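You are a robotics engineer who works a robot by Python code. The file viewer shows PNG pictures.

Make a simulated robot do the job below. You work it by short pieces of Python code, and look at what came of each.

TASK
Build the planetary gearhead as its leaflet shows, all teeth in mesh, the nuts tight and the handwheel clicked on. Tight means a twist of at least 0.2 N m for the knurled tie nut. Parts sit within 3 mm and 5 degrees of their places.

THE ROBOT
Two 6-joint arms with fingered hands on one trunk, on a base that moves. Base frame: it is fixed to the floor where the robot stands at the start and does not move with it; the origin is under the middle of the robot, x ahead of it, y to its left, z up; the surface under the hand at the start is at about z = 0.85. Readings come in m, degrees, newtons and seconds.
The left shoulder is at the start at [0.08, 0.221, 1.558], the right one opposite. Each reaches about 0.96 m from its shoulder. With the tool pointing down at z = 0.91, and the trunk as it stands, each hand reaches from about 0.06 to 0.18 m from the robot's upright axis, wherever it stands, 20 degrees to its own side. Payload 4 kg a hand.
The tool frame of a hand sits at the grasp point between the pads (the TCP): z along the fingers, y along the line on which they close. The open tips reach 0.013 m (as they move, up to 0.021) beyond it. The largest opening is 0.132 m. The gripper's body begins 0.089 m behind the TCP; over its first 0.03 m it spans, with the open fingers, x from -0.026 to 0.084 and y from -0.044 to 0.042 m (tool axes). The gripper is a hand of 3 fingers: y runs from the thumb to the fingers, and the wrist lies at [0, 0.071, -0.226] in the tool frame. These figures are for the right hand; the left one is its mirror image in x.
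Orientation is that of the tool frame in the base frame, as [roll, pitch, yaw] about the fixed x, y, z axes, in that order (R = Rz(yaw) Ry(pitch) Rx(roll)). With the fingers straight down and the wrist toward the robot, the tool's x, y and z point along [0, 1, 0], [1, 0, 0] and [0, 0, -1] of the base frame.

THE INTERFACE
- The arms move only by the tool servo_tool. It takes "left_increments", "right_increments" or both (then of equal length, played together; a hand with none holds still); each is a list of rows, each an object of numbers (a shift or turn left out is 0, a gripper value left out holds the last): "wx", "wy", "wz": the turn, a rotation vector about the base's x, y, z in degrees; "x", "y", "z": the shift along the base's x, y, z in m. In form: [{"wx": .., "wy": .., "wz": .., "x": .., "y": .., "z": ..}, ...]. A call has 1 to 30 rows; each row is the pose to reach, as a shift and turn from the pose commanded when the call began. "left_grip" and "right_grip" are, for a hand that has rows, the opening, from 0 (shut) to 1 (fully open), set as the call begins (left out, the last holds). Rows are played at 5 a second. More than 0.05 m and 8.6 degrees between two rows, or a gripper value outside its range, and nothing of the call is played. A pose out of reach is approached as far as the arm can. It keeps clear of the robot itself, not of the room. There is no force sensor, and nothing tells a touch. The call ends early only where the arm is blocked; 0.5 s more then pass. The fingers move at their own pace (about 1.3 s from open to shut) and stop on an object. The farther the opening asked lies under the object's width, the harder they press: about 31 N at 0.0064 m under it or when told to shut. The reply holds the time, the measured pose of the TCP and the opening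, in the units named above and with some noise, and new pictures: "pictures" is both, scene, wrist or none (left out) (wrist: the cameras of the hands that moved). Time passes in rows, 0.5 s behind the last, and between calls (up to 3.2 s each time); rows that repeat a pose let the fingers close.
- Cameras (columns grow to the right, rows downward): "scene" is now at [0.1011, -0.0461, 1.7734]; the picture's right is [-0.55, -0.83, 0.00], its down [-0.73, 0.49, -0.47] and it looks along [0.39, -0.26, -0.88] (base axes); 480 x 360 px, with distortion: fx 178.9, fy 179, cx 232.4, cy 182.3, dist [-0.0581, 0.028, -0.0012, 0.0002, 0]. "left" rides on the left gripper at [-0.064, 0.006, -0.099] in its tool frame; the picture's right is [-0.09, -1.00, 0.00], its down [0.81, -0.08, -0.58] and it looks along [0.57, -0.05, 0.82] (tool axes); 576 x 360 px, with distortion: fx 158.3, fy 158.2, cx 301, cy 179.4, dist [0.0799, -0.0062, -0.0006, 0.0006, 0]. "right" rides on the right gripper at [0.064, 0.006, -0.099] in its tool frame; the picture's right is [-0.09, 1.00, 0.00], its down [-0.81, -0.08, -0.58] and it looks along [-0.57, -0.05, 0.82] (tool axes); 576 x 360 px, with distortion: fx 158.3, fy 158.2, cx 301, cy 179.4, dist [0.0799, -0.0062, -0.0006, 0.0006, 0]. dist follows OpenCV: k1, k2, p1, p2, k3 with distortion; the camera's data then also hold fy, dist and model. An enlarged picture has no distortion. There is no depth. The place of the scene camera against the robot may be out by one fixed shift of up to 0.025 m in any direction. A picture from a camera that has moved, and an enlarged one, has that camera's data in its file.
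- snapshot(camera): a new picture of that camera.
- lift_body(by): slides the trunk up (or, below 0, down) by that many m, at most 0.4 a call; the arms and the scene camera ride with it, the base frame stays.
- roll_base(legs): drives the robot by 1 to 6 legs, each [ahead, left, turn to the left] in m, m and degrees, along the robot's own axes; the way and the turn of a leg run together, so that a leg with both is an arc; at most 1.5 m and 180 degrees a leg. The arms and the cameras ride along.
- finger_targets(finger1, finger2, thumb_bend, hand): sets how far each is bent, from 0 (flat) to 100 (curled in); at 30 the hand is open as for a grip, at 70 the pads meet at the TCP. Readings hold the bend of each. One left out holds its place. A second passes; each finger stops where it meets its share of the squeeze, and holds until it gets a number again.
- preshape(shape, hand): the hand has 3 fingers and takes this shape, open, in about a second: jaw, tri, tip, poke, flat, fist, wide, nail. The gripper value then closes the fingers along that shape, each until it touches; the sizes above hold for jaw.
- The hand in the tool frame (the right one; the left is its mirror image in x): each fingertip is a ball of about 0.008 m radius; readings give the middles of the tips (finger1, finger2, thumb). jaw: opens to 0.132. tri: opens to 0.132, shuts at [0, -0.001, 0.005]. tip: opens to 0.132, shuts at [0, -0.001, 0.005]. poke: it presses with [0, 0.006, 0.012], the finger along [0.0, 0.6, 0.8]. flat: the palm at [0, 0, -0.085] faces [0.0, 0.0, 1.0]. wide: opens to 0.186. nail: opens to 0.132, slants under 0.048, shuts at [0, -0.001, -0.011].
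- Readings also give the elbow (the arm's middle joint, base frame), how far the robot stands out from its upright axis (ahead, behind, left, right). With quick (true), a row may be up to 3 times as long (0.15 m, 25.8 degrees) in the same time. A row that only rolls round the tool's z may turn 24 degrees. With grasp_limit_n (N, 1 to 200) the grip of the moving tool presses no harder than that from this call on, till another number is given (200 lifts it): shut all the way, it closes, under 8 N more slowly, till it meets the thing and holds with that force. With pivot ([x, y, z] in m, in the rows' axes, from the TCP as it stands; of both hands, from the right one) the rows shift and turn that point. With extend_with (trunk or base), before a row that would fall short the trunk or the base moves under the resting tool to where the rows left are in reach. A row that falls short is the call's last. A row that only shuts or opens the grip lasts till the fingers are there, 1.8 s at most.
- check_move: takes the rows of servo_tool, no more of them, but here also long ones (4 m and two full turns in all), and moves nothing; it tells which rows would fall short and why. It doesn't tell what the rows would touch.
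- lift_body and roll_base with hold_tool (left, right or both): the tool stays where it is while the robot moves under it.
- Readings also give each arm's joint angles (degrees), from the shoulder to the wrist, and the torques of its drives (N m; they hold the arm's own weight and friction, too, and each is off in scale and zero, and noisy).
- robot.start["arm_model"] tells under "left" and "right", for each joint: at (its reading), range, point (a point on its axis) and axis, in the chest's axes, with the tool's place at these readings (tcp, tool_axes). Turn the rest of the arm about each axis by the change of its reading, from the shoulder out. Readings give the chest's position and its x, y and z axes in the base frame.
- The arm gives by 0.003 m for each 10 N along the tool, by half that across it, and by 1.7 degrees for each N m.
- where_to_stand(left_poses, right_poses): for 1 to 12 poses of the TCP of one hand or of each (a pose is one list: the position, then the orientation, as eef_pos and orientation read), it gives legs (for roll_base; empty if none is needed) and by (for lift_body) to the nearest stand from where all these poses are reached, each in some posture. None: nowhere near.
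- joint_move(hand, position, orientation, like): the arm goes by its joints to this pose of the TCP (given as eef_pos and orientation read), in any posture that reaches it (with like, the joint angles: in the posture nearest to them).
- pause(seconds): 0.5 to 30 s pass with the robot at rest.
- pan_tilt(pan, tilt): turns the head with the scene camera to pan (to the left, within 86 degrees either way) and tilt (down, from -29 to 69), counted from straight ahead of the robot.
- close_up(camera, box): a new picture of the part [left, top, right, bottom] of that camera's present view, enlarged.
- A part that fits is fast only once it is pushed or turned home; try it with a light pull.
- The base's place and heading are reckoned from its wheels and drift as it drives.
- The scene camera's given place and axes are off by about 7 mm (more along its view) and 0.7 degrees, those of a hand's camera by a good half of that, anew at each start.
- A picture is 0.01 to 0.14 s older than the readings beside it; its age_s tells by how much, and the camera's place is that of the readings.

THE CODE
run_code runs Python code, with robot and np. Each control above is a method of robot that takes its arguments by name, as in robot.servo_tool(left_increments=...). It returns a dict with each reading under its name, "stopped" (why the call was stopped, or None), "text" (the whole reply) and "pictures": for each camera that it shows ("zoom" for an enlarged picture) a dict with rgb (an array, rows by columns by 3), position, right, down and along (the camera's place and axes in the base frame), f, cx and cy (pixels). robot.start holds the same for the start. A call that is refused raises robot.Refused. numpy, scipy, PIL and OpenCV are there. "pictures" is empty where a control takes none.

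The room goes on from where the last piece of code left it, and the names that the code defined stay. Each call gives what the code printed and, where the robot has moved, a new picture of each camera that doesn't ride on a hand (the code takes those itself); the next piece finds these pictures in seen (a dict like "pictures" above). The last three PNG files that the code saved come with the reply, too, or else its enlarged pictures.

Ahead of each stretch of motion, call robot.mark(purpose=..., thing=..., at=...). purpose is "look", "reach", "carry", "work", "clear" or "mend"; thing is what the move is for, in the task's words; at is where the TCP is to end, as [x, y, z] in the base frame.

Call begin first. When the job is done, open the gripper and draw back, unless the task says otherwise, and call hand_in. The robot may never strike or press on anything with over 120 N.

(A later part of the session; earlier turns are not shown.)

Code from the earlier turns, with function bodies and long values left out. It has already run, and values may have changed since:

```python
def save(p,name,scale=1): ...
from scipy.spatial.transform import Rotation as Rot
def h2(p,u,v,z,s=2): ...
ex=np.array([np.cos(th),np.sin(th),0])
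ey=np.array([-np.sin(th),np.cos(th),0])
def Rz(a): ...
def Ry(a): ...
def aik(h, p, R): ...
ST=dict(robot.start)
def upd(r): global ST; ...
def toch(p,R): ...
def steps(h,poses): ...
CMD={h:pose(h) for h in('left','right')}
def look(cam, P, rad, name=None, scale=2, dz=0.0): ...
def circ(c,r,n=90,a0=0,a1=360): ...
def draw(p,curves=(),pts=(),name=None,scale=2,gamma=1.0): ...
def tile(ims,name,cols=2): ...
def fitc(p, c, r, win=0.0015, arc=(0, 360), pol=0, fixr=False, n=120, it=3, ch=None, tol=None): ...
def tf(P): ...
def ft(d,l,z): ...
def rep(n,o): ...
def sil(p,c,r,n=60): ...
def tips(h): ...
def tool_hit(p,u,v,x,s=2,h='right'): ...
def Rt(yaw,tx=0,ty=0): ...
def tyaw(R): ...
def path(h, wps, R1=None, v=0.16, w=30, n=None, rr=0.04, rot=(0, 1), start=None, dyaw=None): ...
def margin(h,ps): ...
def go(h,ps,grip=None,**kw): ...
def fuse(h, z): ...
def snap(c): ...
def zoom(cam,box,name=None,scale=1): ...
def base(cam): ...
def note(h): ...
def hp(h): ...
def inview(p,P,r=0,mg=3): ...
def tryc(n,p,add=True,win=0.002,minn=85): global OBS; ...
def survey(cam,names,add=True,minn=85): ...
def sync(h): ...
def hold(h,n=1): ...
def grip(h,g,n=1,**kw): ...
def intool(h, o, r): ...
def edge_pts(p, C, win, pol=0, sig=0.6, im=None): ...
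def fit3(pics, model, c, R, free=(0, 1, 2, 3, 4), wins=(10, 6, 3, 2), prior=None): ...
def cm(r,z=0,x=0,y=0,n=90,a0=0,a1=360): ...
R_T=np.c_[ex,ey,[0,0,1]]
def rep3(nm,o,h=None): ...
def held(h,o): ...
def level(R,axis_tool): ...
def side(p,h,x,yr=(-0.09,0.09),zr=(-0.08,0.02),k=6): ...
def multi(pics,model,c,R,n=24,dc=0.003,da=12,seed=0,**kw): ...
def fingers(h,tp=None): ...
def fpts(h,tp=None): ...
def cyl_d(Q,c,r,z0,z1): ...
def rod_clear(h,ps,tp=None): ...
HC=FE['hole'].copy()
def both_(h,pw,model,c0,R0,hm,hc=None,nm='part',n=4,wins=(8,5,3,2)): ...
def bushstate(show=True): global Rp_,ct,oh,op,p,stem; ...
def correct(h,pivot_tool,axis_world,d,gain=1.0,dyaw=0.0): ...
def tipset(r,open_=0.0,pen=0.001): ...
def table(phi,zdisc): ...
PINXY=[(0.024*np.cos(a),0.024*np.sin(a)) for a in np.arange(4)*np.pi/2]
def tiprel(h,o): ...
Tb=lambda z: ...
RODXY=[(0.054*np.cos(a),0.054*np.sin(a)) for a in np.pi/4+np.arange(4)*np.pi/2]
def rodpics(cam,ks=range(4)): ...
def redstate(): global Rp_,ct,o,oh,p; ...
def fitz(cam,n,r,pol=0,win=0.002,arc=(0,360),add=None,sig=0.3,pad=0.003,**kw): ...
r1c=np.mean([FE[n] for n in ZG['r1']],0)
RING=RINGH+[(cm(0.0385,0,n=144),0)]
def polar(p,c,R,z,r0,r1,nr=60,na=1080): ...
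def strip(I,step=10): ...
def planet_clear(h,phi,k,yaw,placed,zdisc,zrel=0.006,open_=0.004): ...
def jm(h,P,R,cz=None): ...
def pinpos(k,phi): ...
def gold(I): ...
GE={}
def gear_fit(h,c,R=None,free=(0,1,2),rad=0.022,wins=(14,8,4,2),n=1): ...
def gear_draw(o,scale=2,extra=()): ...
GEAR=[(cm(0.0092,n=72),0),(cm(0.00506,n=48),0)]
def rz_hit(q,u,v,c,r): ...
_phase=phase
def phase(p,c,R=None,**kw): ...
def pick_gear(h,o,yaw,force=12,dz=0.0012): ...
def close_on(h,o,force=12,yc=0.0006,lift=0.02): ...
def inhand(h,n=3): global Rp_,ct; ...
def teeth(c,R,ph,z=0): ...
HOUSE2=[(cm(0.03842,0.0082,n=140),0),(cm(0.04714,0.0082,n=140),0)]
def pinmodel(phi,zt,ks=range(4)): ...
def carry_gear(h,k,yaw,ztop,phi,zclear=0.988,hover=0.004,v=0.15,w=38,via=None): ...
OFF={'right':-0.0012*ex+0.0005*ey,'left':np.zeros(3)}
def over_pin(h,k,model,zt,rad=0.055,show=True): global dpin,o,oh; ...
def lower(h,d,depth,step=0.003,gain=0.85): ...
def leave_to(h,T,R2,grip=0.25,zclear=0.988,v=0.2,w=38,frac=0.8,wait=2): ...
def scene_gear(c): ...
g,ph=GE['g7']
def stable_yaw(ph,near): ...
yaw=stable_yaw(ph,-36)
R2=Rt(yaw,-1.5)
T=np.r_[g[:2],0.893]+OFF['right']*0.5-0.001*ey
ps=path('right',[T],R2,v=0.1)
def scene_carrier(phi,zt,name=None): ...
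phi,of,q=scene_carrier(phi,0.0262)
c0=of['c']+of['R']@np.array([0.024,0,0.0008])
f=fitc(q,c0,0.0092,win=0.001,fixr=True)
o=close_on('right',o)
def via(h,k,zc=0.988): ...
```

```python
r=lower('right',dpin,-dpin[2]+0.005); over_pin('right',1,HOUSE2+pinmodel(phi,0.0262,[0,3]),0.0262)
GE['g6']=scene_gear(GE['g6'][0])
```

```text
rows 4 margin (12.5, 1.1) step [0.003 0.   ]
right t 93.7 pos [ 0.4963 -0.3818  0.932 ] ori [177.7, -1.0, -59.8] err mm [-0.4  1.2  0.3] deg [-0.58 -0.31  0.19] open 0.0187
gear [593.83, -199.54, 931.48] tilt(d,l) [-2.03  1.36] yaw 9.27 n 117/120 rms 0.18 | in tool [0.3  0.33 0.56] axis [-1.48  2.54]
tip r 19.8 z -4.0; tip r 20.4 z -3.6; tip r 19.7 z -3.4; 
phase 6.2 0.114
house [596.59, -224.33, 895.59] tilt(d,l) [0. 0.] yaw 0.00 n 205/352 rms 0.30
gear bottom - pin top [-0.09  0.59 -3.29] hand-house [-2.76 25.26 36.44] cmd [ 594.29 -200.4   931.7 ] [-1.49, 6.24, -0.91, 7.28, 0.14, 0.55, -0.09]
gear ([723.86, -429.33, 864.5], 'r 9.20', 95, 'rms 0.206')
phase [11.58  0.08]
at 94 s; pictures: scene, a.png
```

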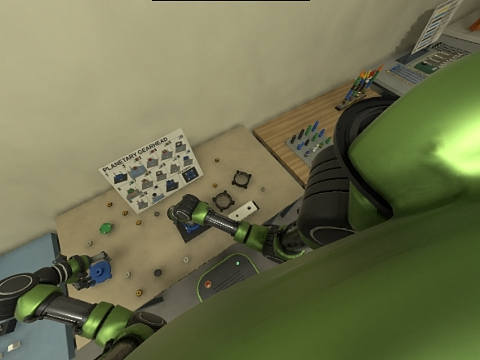

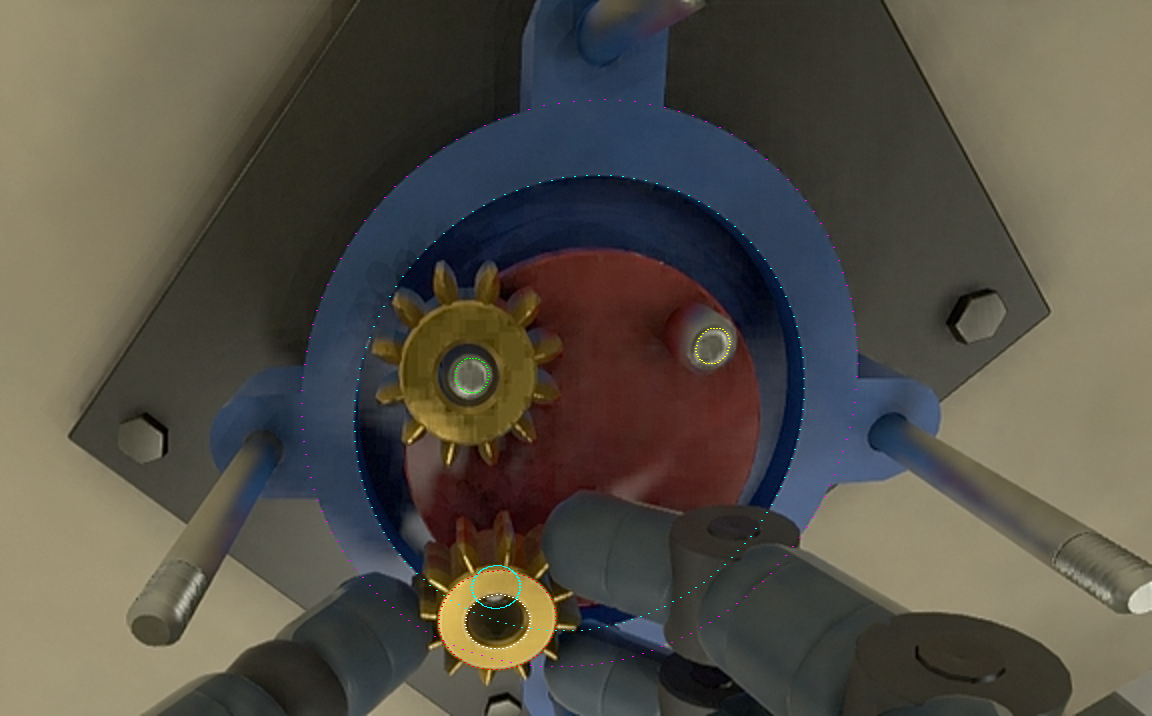

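```python
P,R=CMD['right']; r=go('right',[(P+[0,0,-0.0015],R),(P+[0,0,-0.003],R)])
g,ph=GE['g6']; yaw=stable_yaw(ph,25); T=np.r_[g[:2],0.895]+OFF['right']*0.5; R2=Rt(yaw,-1.5)
ps=leave_to('right',T,R2,w=45,v=0.17); print(yaw,margin('right',ps),steps('right',ps))
robot.mark(purpose='reach',thing='planet gear',at=[float(T[0]),float(T[1]),0.865])
r=go('right',ps,grip=0.25)
o=gear_fit('right',g,n=4); rep3('g6',o,'right'); print(o['ph'])
phi,of,q=scene_carrier(phi,0.0262); tile([gear_draw(o,1),draw(q,of['curves'],scale=1)],'a.png')
```

```text
rows 2 margin (12.8, 1.2) step [0.002 0.   ]
right t 94.4 pos [ 0.4972 -0.3818  0.9286] ori [177.7, -0.9, -59.8] err mm [ 0.5  1.2 -0.1] deg [-0.5  -0.26  0.19] open 0.0187
rod clearance 10.2 20
26.578558614822786 (9.3, 14.2) (np.float64(0.028625082966918215), np.float64(8.833823344000443))
rows 20 margin (9.3, 14.2) step [0.029 8.834]
Traceback (most recent call last):
  File "code85", line 6, in <module>
    r=go('right',ps,grip=0.25)
  File "code25", line 30, in go
    r=play(**{h:ps},**kw); note(h); return r
  File "code10", line 36, in play
    r=upd(robot.servo_tool(**a,**kw))
          ~~~~~~~~~~~~~~~~^^^^^^^^^^
Refused: row 9 steps farther than a row can; nothing moved
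at 94 s; pictures: scene
```

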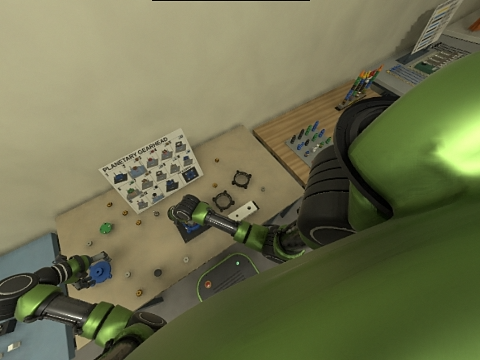

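```python
ps=leave_to('right',T,R2,w=38,v=0.17); print(yaw,margin('right',ps),steps('right',ps))
r=go('right',ps,grip=0.25)
o=gear_fit('right',g,n=4); rep3('g6',o,'right'); print(o['ph'])
phi,of,q=scene_carrier(phi,0.0262); tile([gear_draw(o,1),draw(q,of['curves'],scale=1)],'a.png')
```

```text
rod clearance 10.2 23
26.578558614822786 (8.8, 12.2) (np.float64(0.024331320521880483), np.float64(7.508749842400385))
rows 23 margin (8.8, 12.2) step [0.024 7.509]
right t 100.1 pos [ 0.5441 -0.6388  0.8956] ori [178.6, -0.3, 7.6] err mm [-0.1  2.4  0.6] deg [ 0.14 -0.28  0.02] open 0.0319
g6 [724.16, -428.64, 864.21] tilt(d,l) [0. 0.] yaw 0.00 n 119/120 rms 0.18 | in tool [ 0.87  1.41 31.14] axis [0.35 1.4 ]
11.287900662124091
carrier [597.28, -224.32, 923.19] tilt(d,l) [0. 0.] yaw 5.15 n 45/96 rms 0.25
at 100 s; pictures: scene, a.png
```

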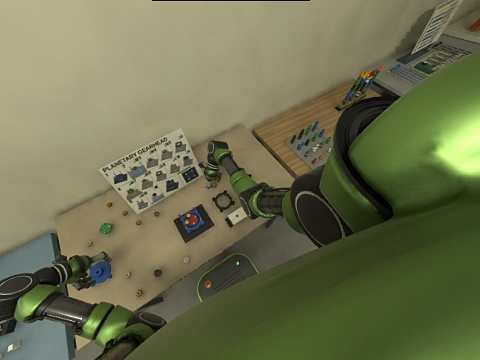

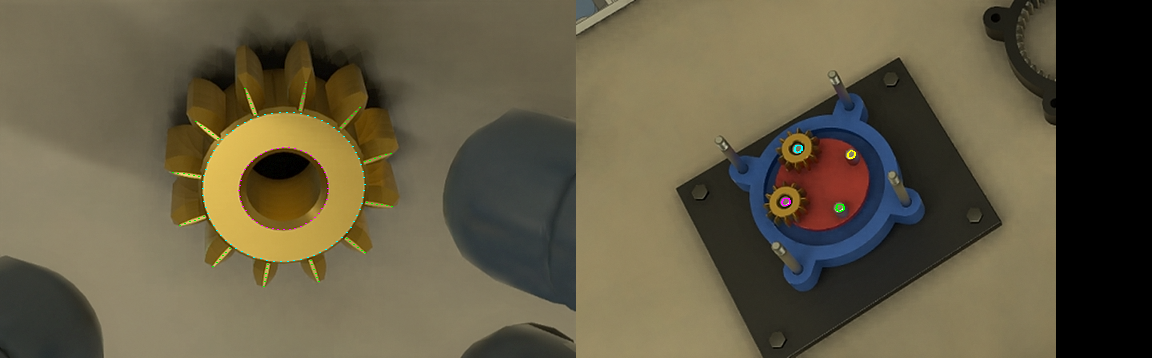

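```python
def pick_gear(h,o,yaw,dz=0.0012):
    sync(h); R=Rt(yaw,-1.5); T=o['c']-R@np.array([0,0.0006,dz]); P=CMD[h][0]
    r=go(h,path(h,[T+[0,0,min(0.014,(P[2]-T[2])*0.5)],T],R,v=0.045,rot=(0,0.6)),grip=0.30)
    o=gear_fit(h,o['c']); rep3('gear',o,h); tiprel(h,o); assert o['n']>80; return o
o=pick_gear('right',o,stable_yaw(o['ph'],26)); o=close_on('right',o); ct,Rp_=held('right',o); assert o['n']>80
def plan_carry(h,k,yaw,ztop,phi,zclear=0.988,hover=0.004,v=0.18,w=36,rot=(0,0.7)):
    sync(h); P,R=CMD[h]; R2=level(Rt(yaw),Rp_[:,2]); pin=pinpos(k,phi)+OFF[h]; Tb=lambda z:np.r_[pin[:2],z]-R2@ct
    ps=path(h,via(h,k,zclear)+[Tb(zclear),Tb(ztop+hover+0.013)],R2,v=v,w=w,rot=rot,rr=0.02); ps=(ps+[ps[-1]])[:30]
    print('rod clearance',rod_clear(h,ps),margin(h,ps),steps(h,ps)); return ps
ps=plan_carry('right',2,45.5,0.9232,phi,zclear=0.985,rot=(0.1,0.85))
```

```text
rows 5 margin (14.4, 2.5) step [0.008 0.191]
right t 101.5 pos [ 0.5453 -0.6426  0.8658] ori [178.3, 0.3, 7.5] err mm [ 0.2 -2.2  0.4] deg [-0.24  0.27  0.21] open 0.0382
gear [723.32, -429.83, 864.41] tilt(d,l) [0. 0.] yaw 0.00 n 116/120 rms 0.20 | in tool [-0.79 -0.32  1.15] axis [-0.25  1.69]
tip r 30.4 z -4.1; tip r 29.9 z -4.1; tip r 28.6 z -3.8; 
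rows 4 margin (19.4, 1.0) step [0.001 0.   ]
right t 103.1 pos [ 0.5445 -0.6406  0.8641] ori [178.3, 0.3, 7.5] err mm [ 0.1 -0.8 -1.3] deg [-0.24  0.27  0.21] open 0.0209
gear [723.7, -429.27, 864.49] tilt(d,l) [ 0.4  -0.69] yaw 0.00 n 116/120 rms 0.19 | in tool [-0.09  0.64  0.05] axis [-0.22  2.46]
tip r 19.5 z -4.0; tip r 19.9 z -4.7; tip r 18.8 z -3.4; 
phase 13.473330147240803
rod clearance 6.3 (-1.0, 8.8) (np.float64(0.03580460522675756), np.float64(2.60229598193245))
at 103 s; pictures: scene, 394_zoom.png, 397_zoom.png
```

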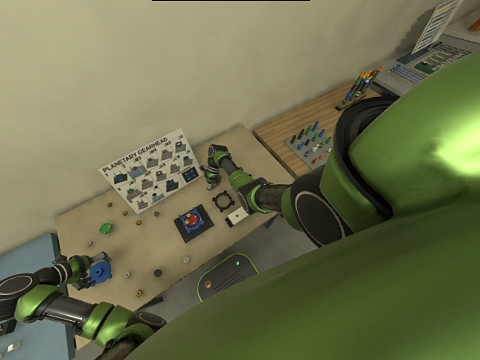

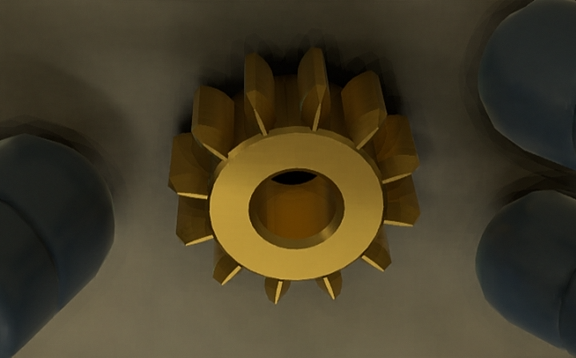

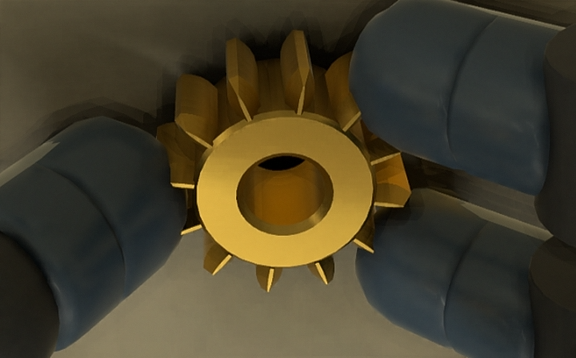

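```python
def relieve(h,ps,mg=2.5):
    need=[]
    for p_,R_ in ps:
        a=0
        while a<20:
            o_=[x for x in aik(h,*toch(p_,R_@Rot.from_euler('x',a,degrees=True).as_matrix())) if x[0][5]<0]
            if not o_ or o_[0][0][5]>-115+mg: break
            a+=0.5
        need.append(a)
    need=np.array(need); sm=np.array([max(need[j]-1.2*abs(i-j) for j in range(len(need))) for i in range(len(need))]).clip(0); sm[-2:]=need[-2:]
    print('lean',sm.round(1)); return [(p_,R_@Rot.from_euler('x',a,degrees=True).as_matrix()) for (p_,R_),a in zip(ps,sm)]
ps=relieve('right',ps); print(rod_clear('right',ps))
robot.mark(purpose='carry',thing='planet gear',at=[float(x) for x in np.r_[pinpos(2,phi)[:2],0.93]])
r=go('right',ps)
over_pin('right',2,HOUSE2+pinmodel(phi,0.0262,[0,1,3]),0.0262)
```

```text
lean [14.  15.2 16.4 17.6 18.8 20.  20.  20.  20.  20.  18.8 17.6  0.   0. ]
6.3
rows 14 margin (-7.6, 25.6) step [ 0.036 17.6  ]
Traceback (most recent call last):
  File "code88", line 15, in <module>
    r=go('right',ps)
  File "code25", line 28, in go
    assert m[0]>0 and m[1]<25,'joint limit'
           ^^^^^^^^^^^^^^^^^^
AssertionError: joint limit
at 103 s; pictures: none, as the robot has not moved
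```

```python
def relieve(h,ps,mg=2.5):
    need=[]; tl=lambda R_,a:R_@Rot.from_euler('x',-a,degrees=True).as_matrix()
    for p_,R_ in ps:
        a=0
        while a<15:
            o_=[x for x in aik(h,*toch(p_,tl(R_,a))) if x[0][5]<0]
            if not o_ or o_[0][0][5]>-115+mg: break
            a+=0.5
        need.append(a)
    need=np.array(need); sm=np.array([max(need[j]-1.5*abs(i-j) for j in range(len(need))) for i in range(len(need))]).clip(0); sm[-2:]=need[-2:]
    if sm.any(): print('lean',sm.round(1))
    return [(p_,tl(R_,a)) for (p_,R_),a in zip(ps,sm)]
ps=relieve('right',plan_carry('right',2,45.5,0.9232,phi,zclear=0.987,rot=(0.1,0.85),v=0.15)); print(rod_clear('right',ps),margin('right',ps),steps('right',ps))
assert rod_clear('right',ps)>3
r=go('right',ps)
over_pin('right',2,HOUSE2+pinmodel(phi,0.0262,[0,1,3]),0.0262)
```

```text
rod clearance 6.3 (-1.5, 7.2) (np.float64(0.02937359036368712), np.float64(2.114365485320117))
lean [ 0.   1.5  3.   4.5  6.   7.5  9.  10.5  9.   7.5  6.   4.5  3.   1.5
  0.   0.   0. ]
6.3 (2.5, 8.0) (np.float64(0.02937359036368712), np.float64(2.647711432126442))
rows 17 margin (2.5, 8.0) step [0.029 2.648]
right t 107.3 pos [ 0.4683 -0.3999  0.9396] ori [177.6, -0.2, 26.5] err mm [ 0.5  0.1 -0.6] deg [ 0.24 -0.35  0.  ] open 0.0193
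gear [574.05, -225.11, 939.49] tilt(d,l) [0.73 0.63] yaw 19.06 n 100/120 rms 0.25 | in tool [0.35 0.19 0.66] axis [1.11 2.42]
tip r 19.6 z -3.1; tip r 20.4 z -4.4; tip r 19.0 z -4.4; 
phase 3.1 0.116
house [596.63, -225.47, 895.39] tilt(d,l) [0. 0.] yaw 0.00 n 195/388 rms 0.23
gear bottom - pin top [1.15 2.37 4.9 ] hand-house [-22.98   0.26  44.75] cmd [ 572.58 -225.91  940.23] [0.2, 8.4, -1.03, 6.73, 0.28, -0.23, -0.13]
at 107 s; pictures: scene, a.png
```

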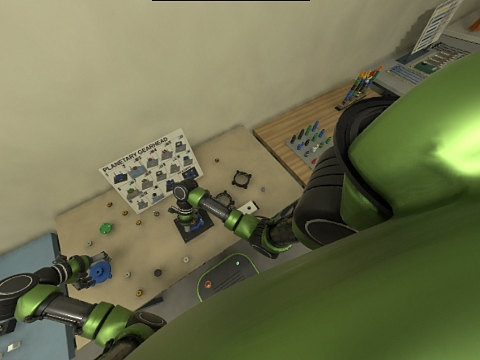

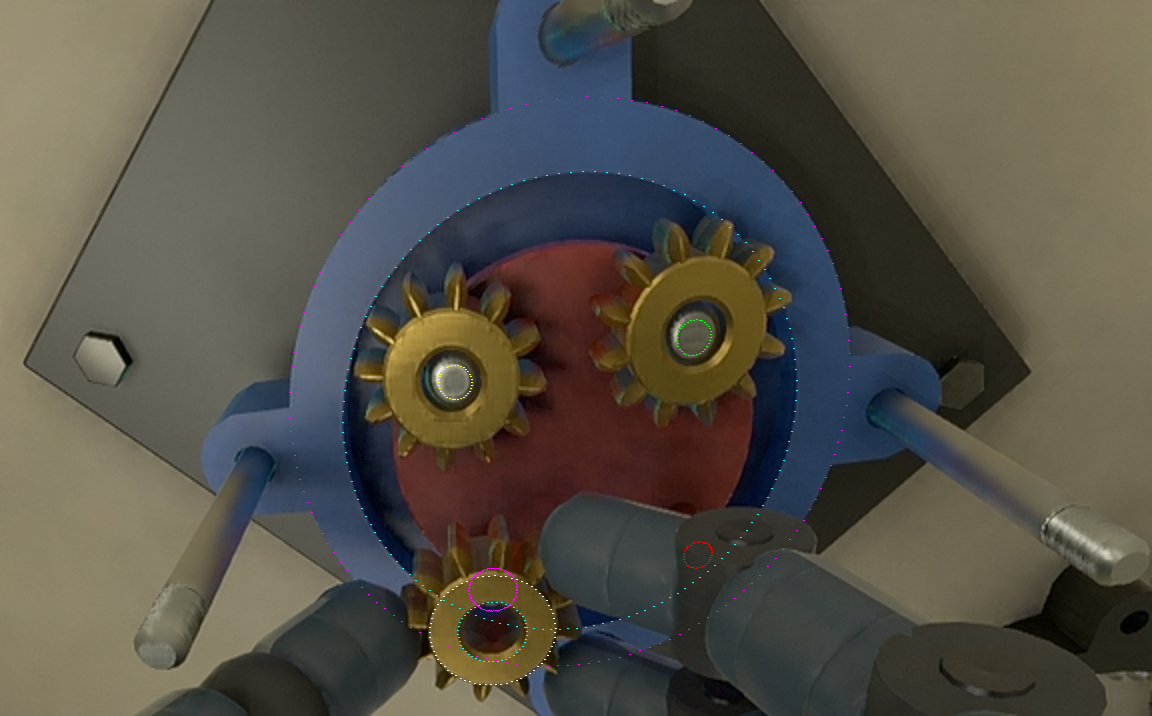

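```python
r=lower('right',dpin,-dpin[2]+0.006,step=0.0022,gain=0.9); over_pin('right',2,HOUSE2+pinmodel(phi,0.0262,[0,1]),0.0262)
GE['g8']=scene_gear(GE['g8'][0])
```

```text
rows 6 margin (9.1, 0.6) step [0.003 0.   ]
right t 108.8 pos [ 0.4678 -0.4012  0.9294] ori [177.6, -0.2, 26.5] err mm [1.6 0.5 0.1] deg [ 0.24 -0.35  0.  ] open 0.0193
gear [572.97, -226.62, 929.05] tilt(d,l) [1.13 0.91] yaw 19.08 n 109/120 rms 0.26 | in tool [0.36 0.18 0.64] axis [1.57 2.51]
tip r 19.6 z -3.1; tip r 20.4 z -4.5; tip r 19.0 z -4.4; 
phase 2.4 0.111
house [596.0, -224.98, 895.83] tilt(d,l) [0. 0.] yaw 0.00 n 192/352 rms 0.25
gear bottom - pin top [ 0.61  0.32 -5.98] hand-house [-23.43  -1.75  33.85] cmd [ 571.54 -228.04  929.33] [-0.06, 8.33, -0.91, 6.91, 0.3, -0.03, -0.25]
gear ([867.08, -530.86, 864.5], 'r 9.20', 86, 'rms 0.211')
phase [0.96 0.09]
at 109 s; pictures: scene, a.png
```

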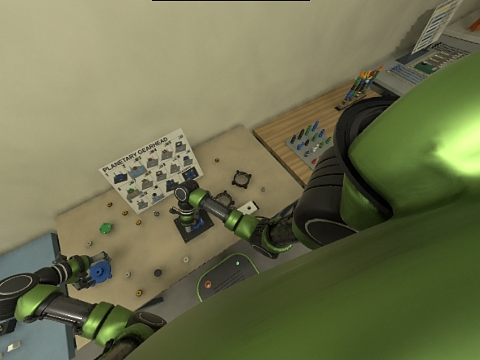

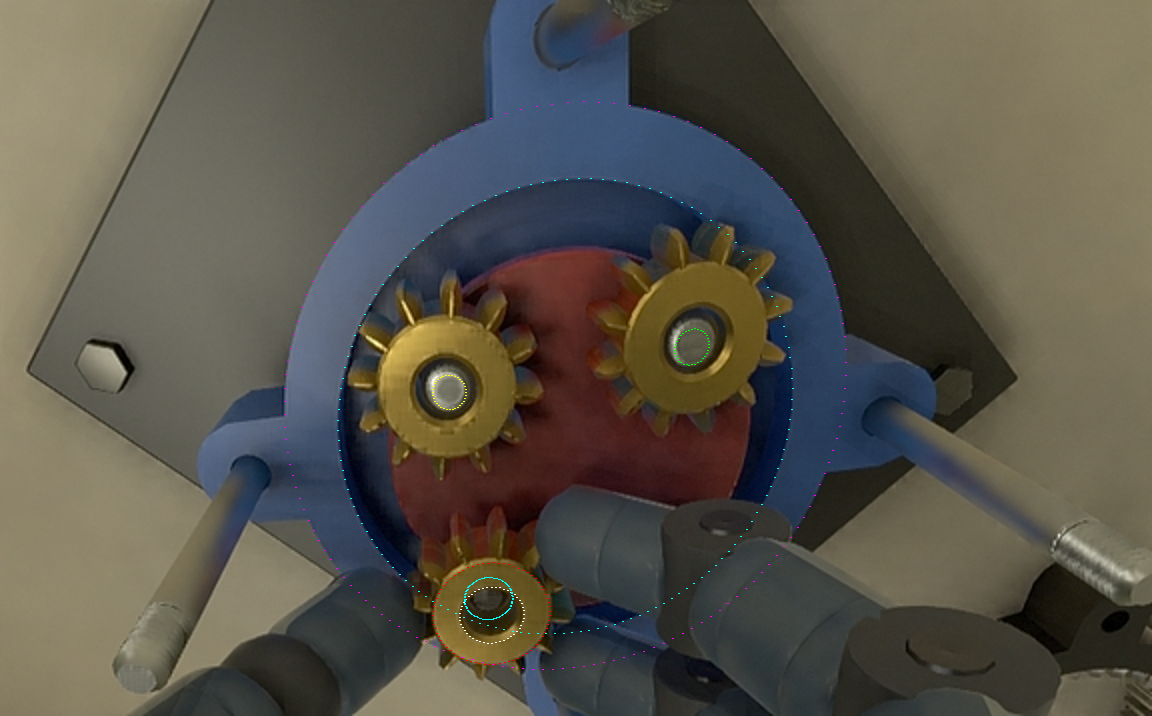

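```python
g,ph=GE['g8']; yaw=stable_yaw(ph,-40); T=np.r_[g[:2],0.987]; R2=Rt(yaw,-1.5); print(yaw,jm('right',T,R2),jm('right',T-[0,0,0.032],R2))
P,R=CMD['right']
ps=[(P,R)]*2+path('right',[np.r_[P[:2],0.987],T],R2,v=0.17,w=38,rot=(0.15,0.9),rr=0.02); ps=relieve('right',ps+[ps[-1]]); print(len(ps),rod_clear('right',ps,tipset(0.014,0.004,0.002)[0]),margin('right',ps),steps('right',ps))
assert rod_clear('right',ps,tipset(0.014,0.004,0.002)[0])>3
robot.mark(purpose='reach',thing='planet gear',at=[float(T[0]),float(T[1]),0.865])
r=go('right',ps,grip=0.25)
sc=look('scene',g,0.06); save(sc,'b.png')
r=upd(robot.lift_body(by=-0.09)); print(ST['chest position'],ST['right_eef_pos'],ST['left_eef_pos'])
sync('left'); sync('right')
o=gear_fit('right',g,n=4); rep3('g8',o,'right'); print(o['ph'])
phi,of,q=scene_carrier(phi,0.0262); tile([gear_draw(o,1),draw(q,of['curves'],scale=1)],'a.png')
```

```text
-44.03817295321051 (37, 112) (29, 107)
lean [0.  0.  0.  0.  0.5 2.  3.5 2.  0.5 0.  0.  0.  0.  0.  0.  0.  0.  0.
 0.  0.  0.  0.  0.  0. ]
24 9.1 (2.5, 5.3) (np.float64(0.030047127165552516), np.float64(7.7421055367533835))
rows 24 margin (2.5, 5.3) step [0.03  7.742]
right t 114.9 pos [ 0.6461 -0.7858  0.986 ] ori [178.5, -0.3, -63.2] err mm [-0.9 -1.6 -1. ] deg [-0.27 -0.14 -0.16] open 0.0321
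[0.1044, -0.2594, 1.4694] [0.647, -0.7843, 0.8973] [0.601, -0.0253, 0.9228]
g8 [867.44, -530.0, 864.24] tilt(d,l) [0. 0.] yaw 0.00 n 120/120 rms 0.15 | in tool [-0.59 -2.84 32.75] axis [0.33 1.48]
0.34781994277737005
carrier [597.29, -224.24, 923.19] tilt(d,l) [0. 0.] yaw 5.04 n 43/96 rms 0.27
at 117 s; pictures: scene, b.png, a.png
```

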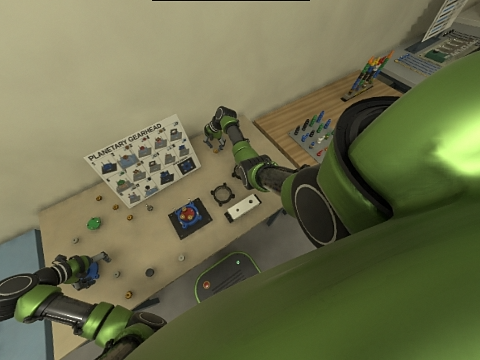

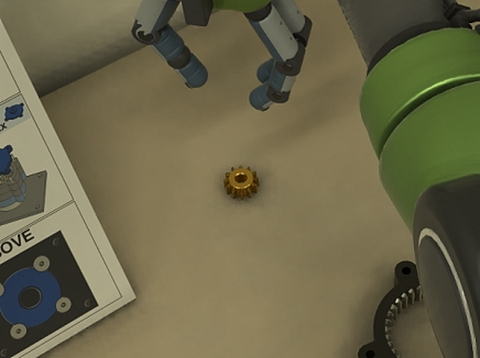

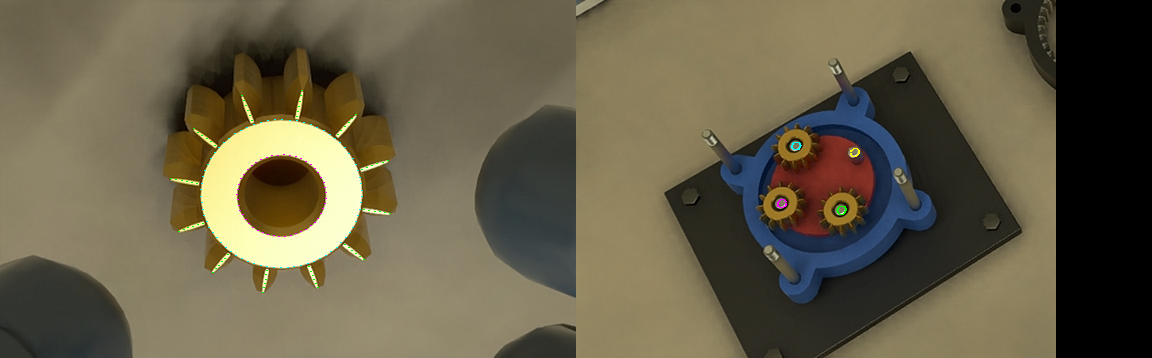

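```python
o=pick_gear('right',o,stable_yaw(o['ph'],-44)-5); o=close_on('right',o); ct,Rp_=held('right',o); assert o['n']>80
print('phase - yaw',(o['ph']-tyaw(hp('right')[1]))%30)
ps=relieve('right',plan_carry('right',3,8,0.9232,phi,zclear=0.987,rot=(0.1,0.8),v=0.18)); assert rod_clear('right',ps)>3
robot.mark(purpose='carry',thing='planet gear',at=[float(x) for x in np.r_[pinpos(3,phi)[:2],0.93]])
r=go('right',ps)
over_pin('right',3,HOUSE2+pinmodel(phi,0.0262,[0,1,2]),0.0262)
```

```text
rows 5 margin (31.7, 2.5) step [0.008 2.385]
right t 118.1 pos [ 0.6508 -0.7839  0.8665] ori [178.4, -0.1, -68.7] err mm [ 2.6 -0.6  1.1] deg [-0.13  0.06 -0.05] open 0.0394
gear [868.91, -529.58, 865.0] tilt(d,l) [0. 0.] yaw 0.00 n 118/120 rms 0.17 | in tool [-0.1   0.89  1.29] axis [0.13 1.55]
tip r 30.1 z -4.0; tip r 29.2 z -3.6; tip r 29.4 z -3.0; 
rows 4 margin (31.9, 1.4) step [0. 0.]
right t 119.6 pos [ 0.6505 -0.7839  0.8661] ori [178.4, -0.1, -68.7] err mm [ 2.5 -0.6  0.7] deg [-0.13  0.06 -0.05] open 0.0192
gear [868.66, -529.9, 865.52] tilt(d,l) [-0.4  -1.68] yaw -0.00 n 120/120 rms 0.16 | in tool [0.08 1.07 0.41] axis [1.16 2.95]
tip r 20.0 z -4.8; tip r 19.4 z -4.2; tip r 19.0 z -3.8; 
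phase 28.051066940210955
phase - yaw 17.688614138929964
rod clearance 11.2 (7.9, 8.4) (np.float64(0.03541357683505774), np.float64(6.10320971365184))
rows 19 margin (7.9, 8.4) step [0.035 6.103]
right t 123.9 pos [ 0.4844 -0.4282  0.9381] ori [177.1, -0.9, -11.1] err mm [-1.3  0.4 -2.5] deg [ 0.1   0.25 -0.13] open 0.0186
gear [598.12, -248.36, 937.48] tilt(d,l) [-0.52  0.37] yaw 57.59 n 104/120 rms 0.20 | in tool [0.32 1.01 0.59] axis [0.47 2.44]
tip r 17.9 z -3.4; tip r 19.6 z -4.3; tip r 17.7 z -3.9; 
phase 25.2 0.188
house [596.12, -223.78, 895.59] tilt(d,l) [0. 0.] yaw 0.00 n 194/388 rms 0.30
gear bottom - pin top [ 0.   -0.75  2.69] hand-house [  1.52 -23.59  42.42] cmd [ 598.75 -247.1   940.56] [0.58, 8.08, -1.09, 6.51, 0.37, 0.26, -0.23]
at 124 s; pictures: scene, a.png
```

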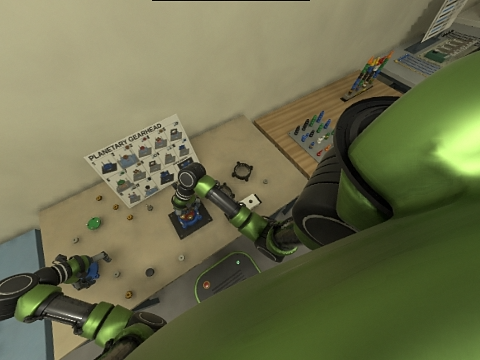

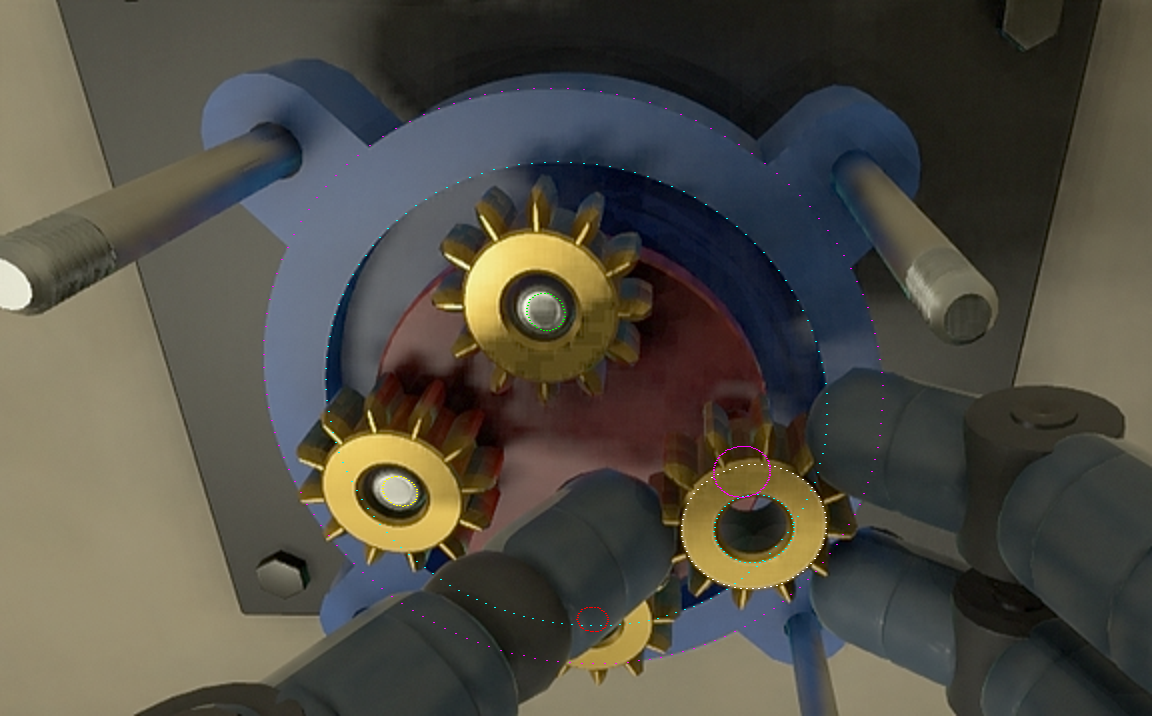

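```python
r=lower('right',dpin,-dpin[2]+0.0055,step=0.0025,gain=0.8); over_pin('right',3,HOUSE2+pinmodel(phi,0.0262,[0,1]),0.0262)
pr1=look('right',r1c,0.06); o1=fit3([pr1],RING,r1c,Rz(np.radians(1.1))@R_T,free=(0,1,2,5),wins=(10,4,2)); rep3('ring1',o1)
```

```text
rows 5 margin (17.8, 0.4) step [0.002 0.   ]
right t 125.3 pos [ 0.4851 -0.4284  0.9318] ori [177.1, -1.0, -11.1] err mm [-0.8 -0.4 -0.6] deg [ 0.08  0.15 -0.13] open 0.0186
gear [598.31, -248.03, 930.99] tilt(d,l) [-0.93  0.49] yaw 57.57 n 100/120 rms 0.17 | in tool [0.3  1.08 0.57] axis [0.13 2.34]
tip r 17.9 z -3.5; tip r 19.6 z -4.3; tip r 17.7 z -3.9; 
phase 26.3 0.203
house [596.43, -224.8, 896.0] tilt(d,l) [0. 0.] yaw 0.00 n 182/352 rms 0.31
gear bottom - pin top [-0.02  0.57 -4.2 ] hand-house [  1.42 -22.17  35.51] cmd [ 598.75 -246.51  932.36] [-0.56, 6.64, -1.04, 6.92, 0.35, 0.23, -0.09]
ring1 [611.96, -418.92, 870.94] tilt(d,l) [0. 0.] yaw 1.00 n 233/264 rms 0.27
at 125 s; pictures: scene, a.png
```

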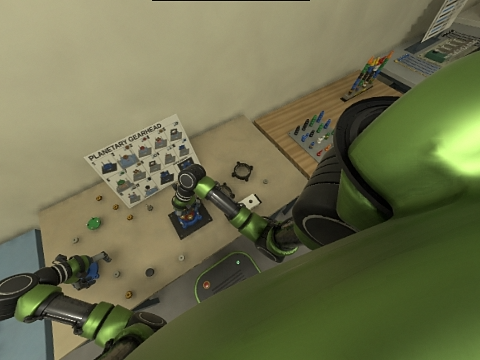

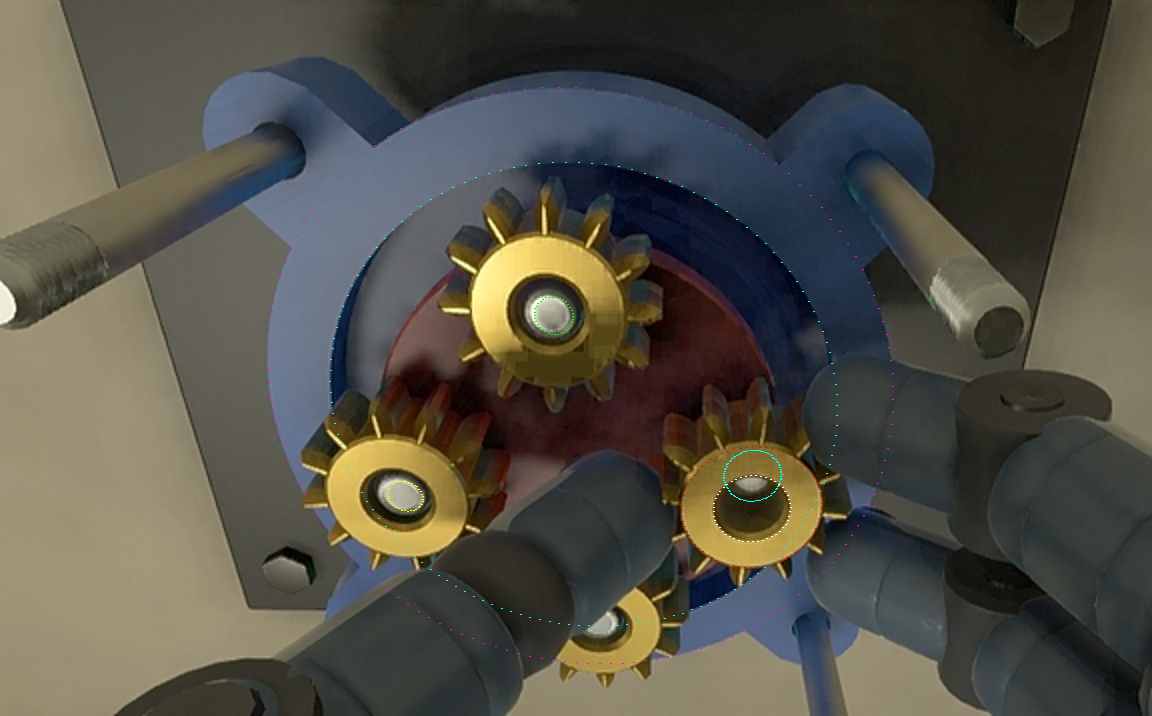

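```python
P,R=CMD['right']; robot.mark(purpose='clear',thing='planet gear',at=[float(P[0]),float(P[1]),0.987])
ps=[(P,R)]*2+path('right',[np.r_[P[:2],0.987]],Rt(3,-1),v=0.1,rot=(0.4,1)); print(rod_clear('right',ps,tipset(0.014,0.004,0.002)[0]))
r=go('right',ps,grip=0.24)
def stage_phases(cam,phi,zt,name='a.png',model=None):
    q=look(cam,HC+[0,0,zt],0.042); of=fit3([q],[(cm(0.00235,0,x,y,n=30),-1) for x,y in PINXY],HC+OFF.get(cam,0)+[0,0,zt],Rz(np.radians(phi))@R_T,free=(0,1,5),wins=(12,6,3,2)); rep3('carrier',of)
    ph=float(np.degrees(np.arctan2(of['R'][:,0]@ey,of['R'][:,0]@ex))); cur=[]; out=[]
    for k in range(4):
        c0=of['c']+of['R']@np.array([*PINXY[k],0.0008]); q2=look(cam,c0,0.016); g_=fit3([q2],GEAR,c0,R_T,free=(0,1,2),wins=(6,3,2))
        a1=_phase(q2,g_['c'],None,half=180,rs=(0.0105,0.011,0.0115,0.012),z=0,fn=lambda I:I.sum(-1)/300); a2=phase(q2,g_['c'],half=45)
        print(k,(tf(g_['c'])-tf(c0)).round(1),g_['n'],'ridge',np.round(a1,2),'silh',np.round(a2,2)); cur.append(teeth(g_['c'],R_T,a1[0])); out.append(a1[0])
    print('wanted',(15-2*ph)%30); draw(q,cur,name=name,gamma=0.8); return ph,out
phi,phs=stage_phases('right',phi,0.0262)
```

```text
11.5
rows 6 margin (13.8, 4.0) step [0.018 3.055]
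right t 127.9 pos [ 0.4848 -0.4302  0.9843] ori [178.9, 0.3, -16.0] err mm [-1.1 -2.2 -2.7] deg [-0.01  0.32  0.  ] open 0.0319
carrier [597.46, -223.8, 923.19] tilt(d,l) [0. 0.] yaw 4.61 n 57/120 rms 0.39
0 [-0.3  0.3 -1.2] 112 ridge [2.482e+01 2.000e-02] silh [28.69  0.09]
1 [-0.8  0.5 -0.9] 117 ridge [5.77 0.09] silh [4.61 0.16]
2 [-0.7 -0.1 -1.2] 102 ridge [29.89  0.06] silh [3.34 0.08]
3 [-0.4  0.  -1. ] 120 ridge [24.82  0.08] silh [24.53  0.12]
wanted 5.7752180705089184
at 128 s; pictures: scene, a.png
```

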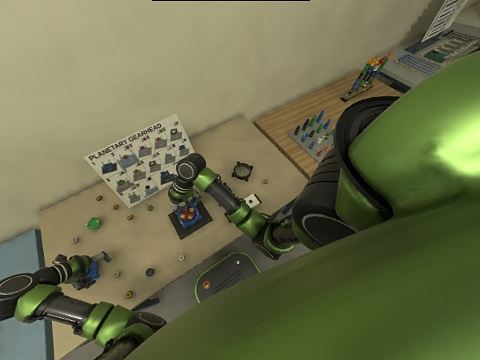

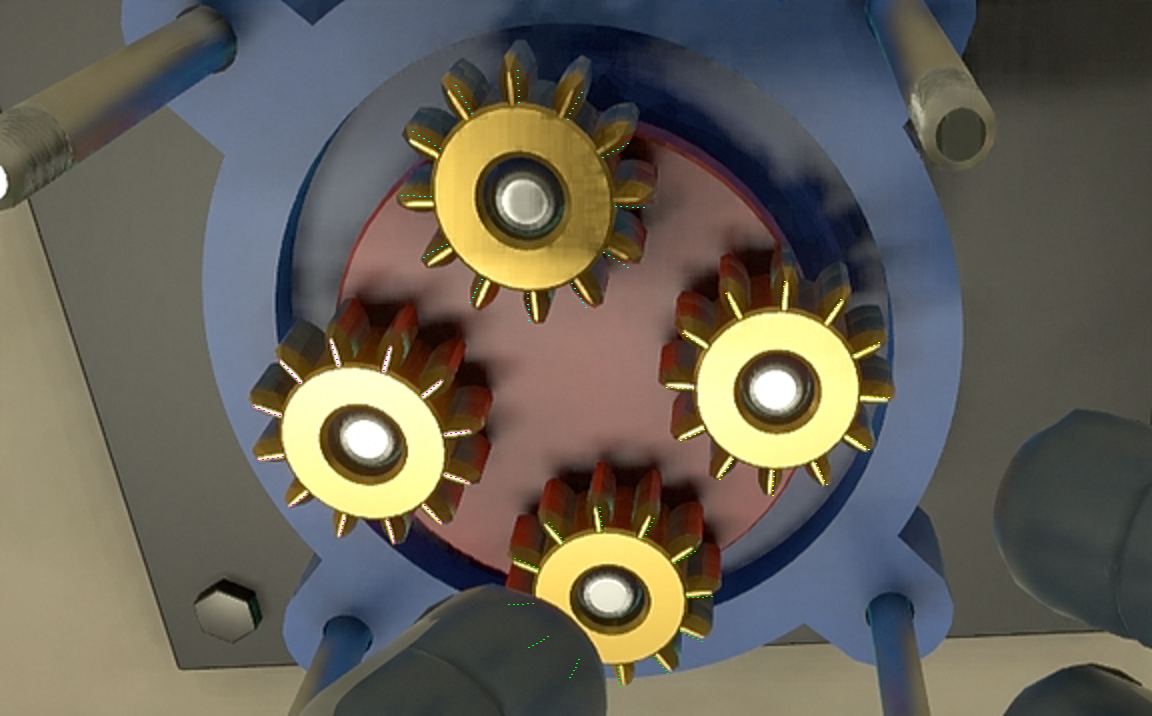

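```python
sync('right'); P,R=CMD['right']; c=o1['c'].copy(); c[2]=0.872; R2=Rt(1,-1); T=np.r_[c[:2],0.905]
ps=path('right',[np.r_[(P*0.3+0.7*T)[:2],0.987],T],R2,v=0.16); ps=relieve('right',ps+[ps[-1]]); print(rod_clear('right',ps,tipset(0.047,0.008)[0]))
robot.mark(purpose='reach',thing='ring gear',at=[float(T[0]),float(T[1]),0.869])
r=go('right',ps,grip=0.82); print(ST['right_fingertips'])
RING=[(cm(0.0034,0,x,y,n=30),1) for x,y in RODXY]+[(cm(0.03842,0,n=144),0)]
def ring_fit(h,c,R,free=(0,1,2,5),wins=(10,5,3,2),model=None,rad=0.06):
    q=look(h,c,rad); o=fit3([q],model or RING,c,R,free=free,wins=wins); o['p']=q; rep3('ring',o,h); return o
o=ring_fit('right',c,o1['R']); draw(o['p'],o['curves']+[circ(o['c'],0.0471)],name='a.png',gamma=0.6)
```

```text
29.2
rows 10 margin (4.4, 5.1) step [0.031 0.306]
right t 130.2 pos [ 0.4413 -0.5931  0.9077] ori [179.1, -0.1, -17.9] err mm [-0.9  2.2  2.7] deg [ 0.06 -0.13  0.1 ] open 0.1072
[[0.0125, 0.0618, 0.005], [-0.0121, 0.062, 0.0046], [0.0, -0.0627, 0.0044]]
ring [612.16, -417.86, 871.5] tilt(d,l) [0. 0.] yaw 1.18 n 239/264 rms 0.26 | in tool [ 2.04  0.43 36.48] axis [0.12 0.77]
at 130 s; pictures: scene, a.png
```

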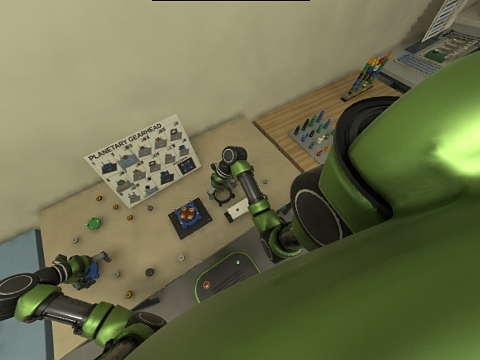

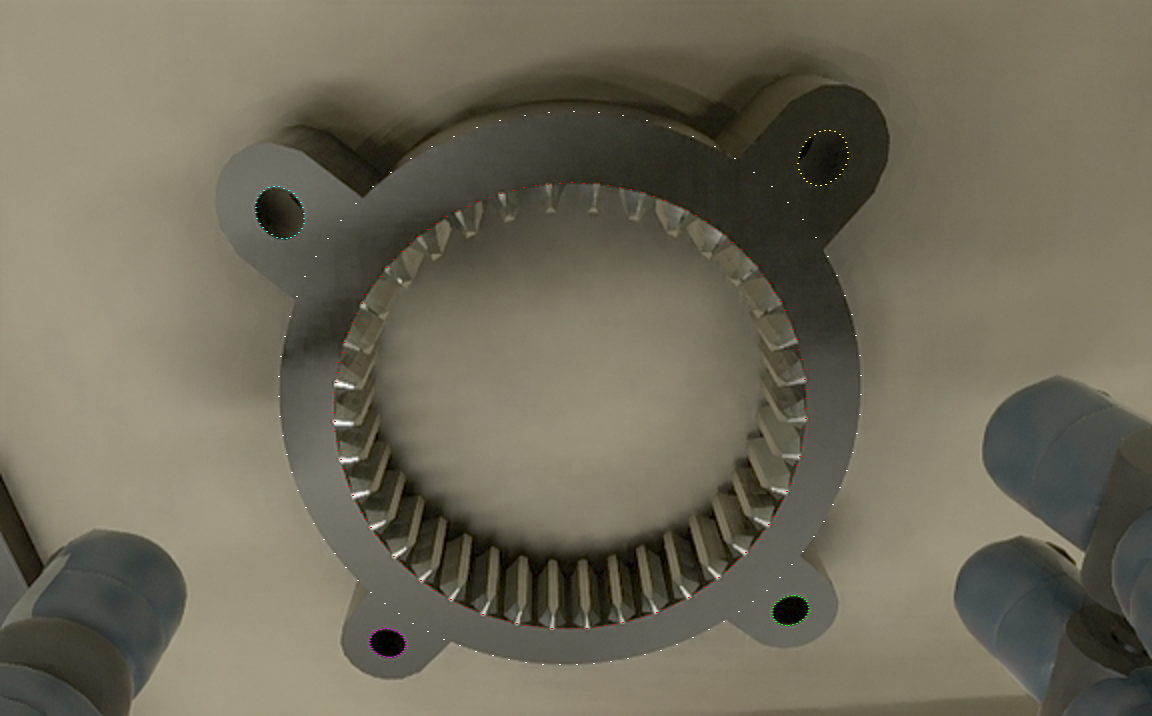

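```python
def pick_ring(h,o,yaw,force=20):
    sync(h); R=Rt(yaw,-0.5); T=o['c']-R@np.array([0,0.0002,-0.003])
    r=go(h,path(h,[T],R,v=0.05)); o=ring_fit(h,o['c'],o['R']); tiprel(h,o); assert o['n']>150
    ct,_=held(h,o); P,R=CMD[h]; T=(P+R@(np.array([ct[0],ct[1],0])*0.8),R)
    r=go(h,[T]*4,grip=0.0,grasp_limit_n=force); o=ring_fit(h,o['c'],o['R'],free=(0,1,2,3,4,5)); tiprel(h,o); return o
o=pick_ring('right',o,1.2); draw(o['p'],o['curves'],name='a.png',gamma=0.6); ct,Rp_=held('right',o)
```

```text
rows 6 margin (8.9, 1.5) step [0.009 0.068]
right t 131.8 pos [ 0.4444 -0.5947  0.8679] ori [179.1, -0.1, -17.9] err mm [ 1.6 -0.5 -0.6] deg [-0.41  0.03 -0.1 ] open 0.1072
ring [612.51, -417.71, 870.76] tilt(d,l) [0. 0.] yaw 1.17 n 237/264 rms 0.28 | in tool [-1.44  0.11 -3.31] axis [0.08 0.83]
tip r 63.4 z -7.4; tip r 62.9 z -7.0; tip r 62.7 z -8.6; 
rows 4 margin (13.3, 0.4) step [0.001 0.   ]
right t 133.3 pos [ 0.4439 -0.5942  0.868 ] ori [179.1, -0.1, -17.9] err mm [ 2.2 -0.2 -0.5] deg [-0.41  0.03 -0.1 ] open 0.0794
ring [613.95, -417.31, 869.34] tilt(d,l) [-1.36  3.32] yaw -1.47 n 112/264 rms 0.31 | in tool [ 1.32  0.01 -1.69] axis [-1.18 -2.59]
tip r 50.5 z -10.0; tip r 49.7 z -9.9; tip r 46.2 z -2.7;
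at 133 s; pictures: scene, a.png
```

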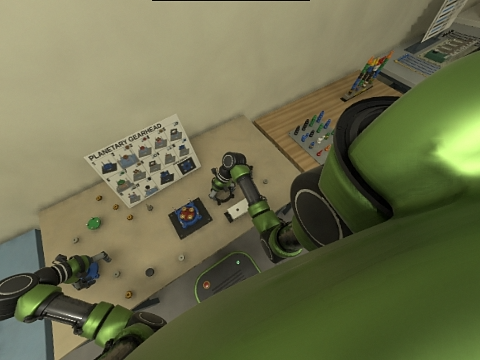

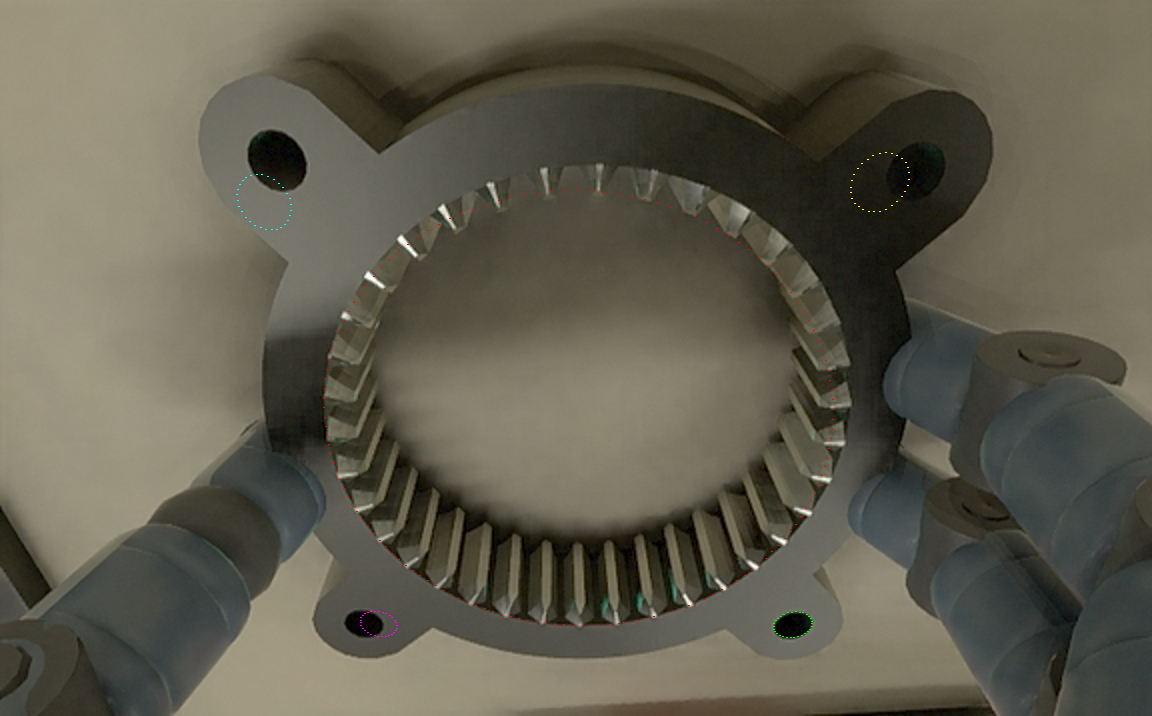

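```python
q=o['p']
def pnp_holes(q,uvs,z):
    Q=np.array([h2(q,*uv,z) for uv in uvs]); c=Q.mean(0); v=Q[0]-Q[2]; return c,np.degrees(np.arctan2(v@ey,v@ex))-45,np.linalg.norm(v)
c,yw,dg=pnp_holes(q,[(277,160),(364,623),(793,624),(917,170)],0.871); print(tf(c),yw,dg)
o=multi([q],RING,c,Rz(np.radians(yw))@R_T,n=8,dc=0.001,da=2,free=(0,1,2,3,4,5),wins=(14,8,4,2)); rep3('ring',o,'right'); tiprel('right',o); o['p']=q
print(ST['right_fingertips'],ST['right_bend'],ST['right_joint torques'])
sc=look('scene',c,0.06); draw(q,o['curves']+[sil(q,t,0.008) for t in tips('right')],name='a.png',gamma=0.6); draw(sc,o['curves'],name='b.png',gamma=0.6)
look('left',c,0.08,'c.png')
```

```text
[ 616.95 -419.41  871.  ] -4.851470873554838 0.10859036318780839
ring [617.21, -419.35, 871.85] tilt(d,l) [-0.27 -0.09] yaw -5.02 n 238/264 rms 0.28 | in tool [ 4.55  2.15 -4.17] axis [-0.15  0.84]
tip r 48.3 z -9.3; tip r 49.1 z -9.7; tip r 48.3 z -8.0; 
[[0.0118, 0.0498, 0.0058], [-0.0117, 0.0483, 0.0063], [-0.0003, -0.046, 0.0031]] [44.0, 46.0, 48.0] [-0.22, 6.94, -0.86, 6.93, 0.13, 0.25, -0.28]
at 133 s; pictures: a.png, b.png, c.png
```

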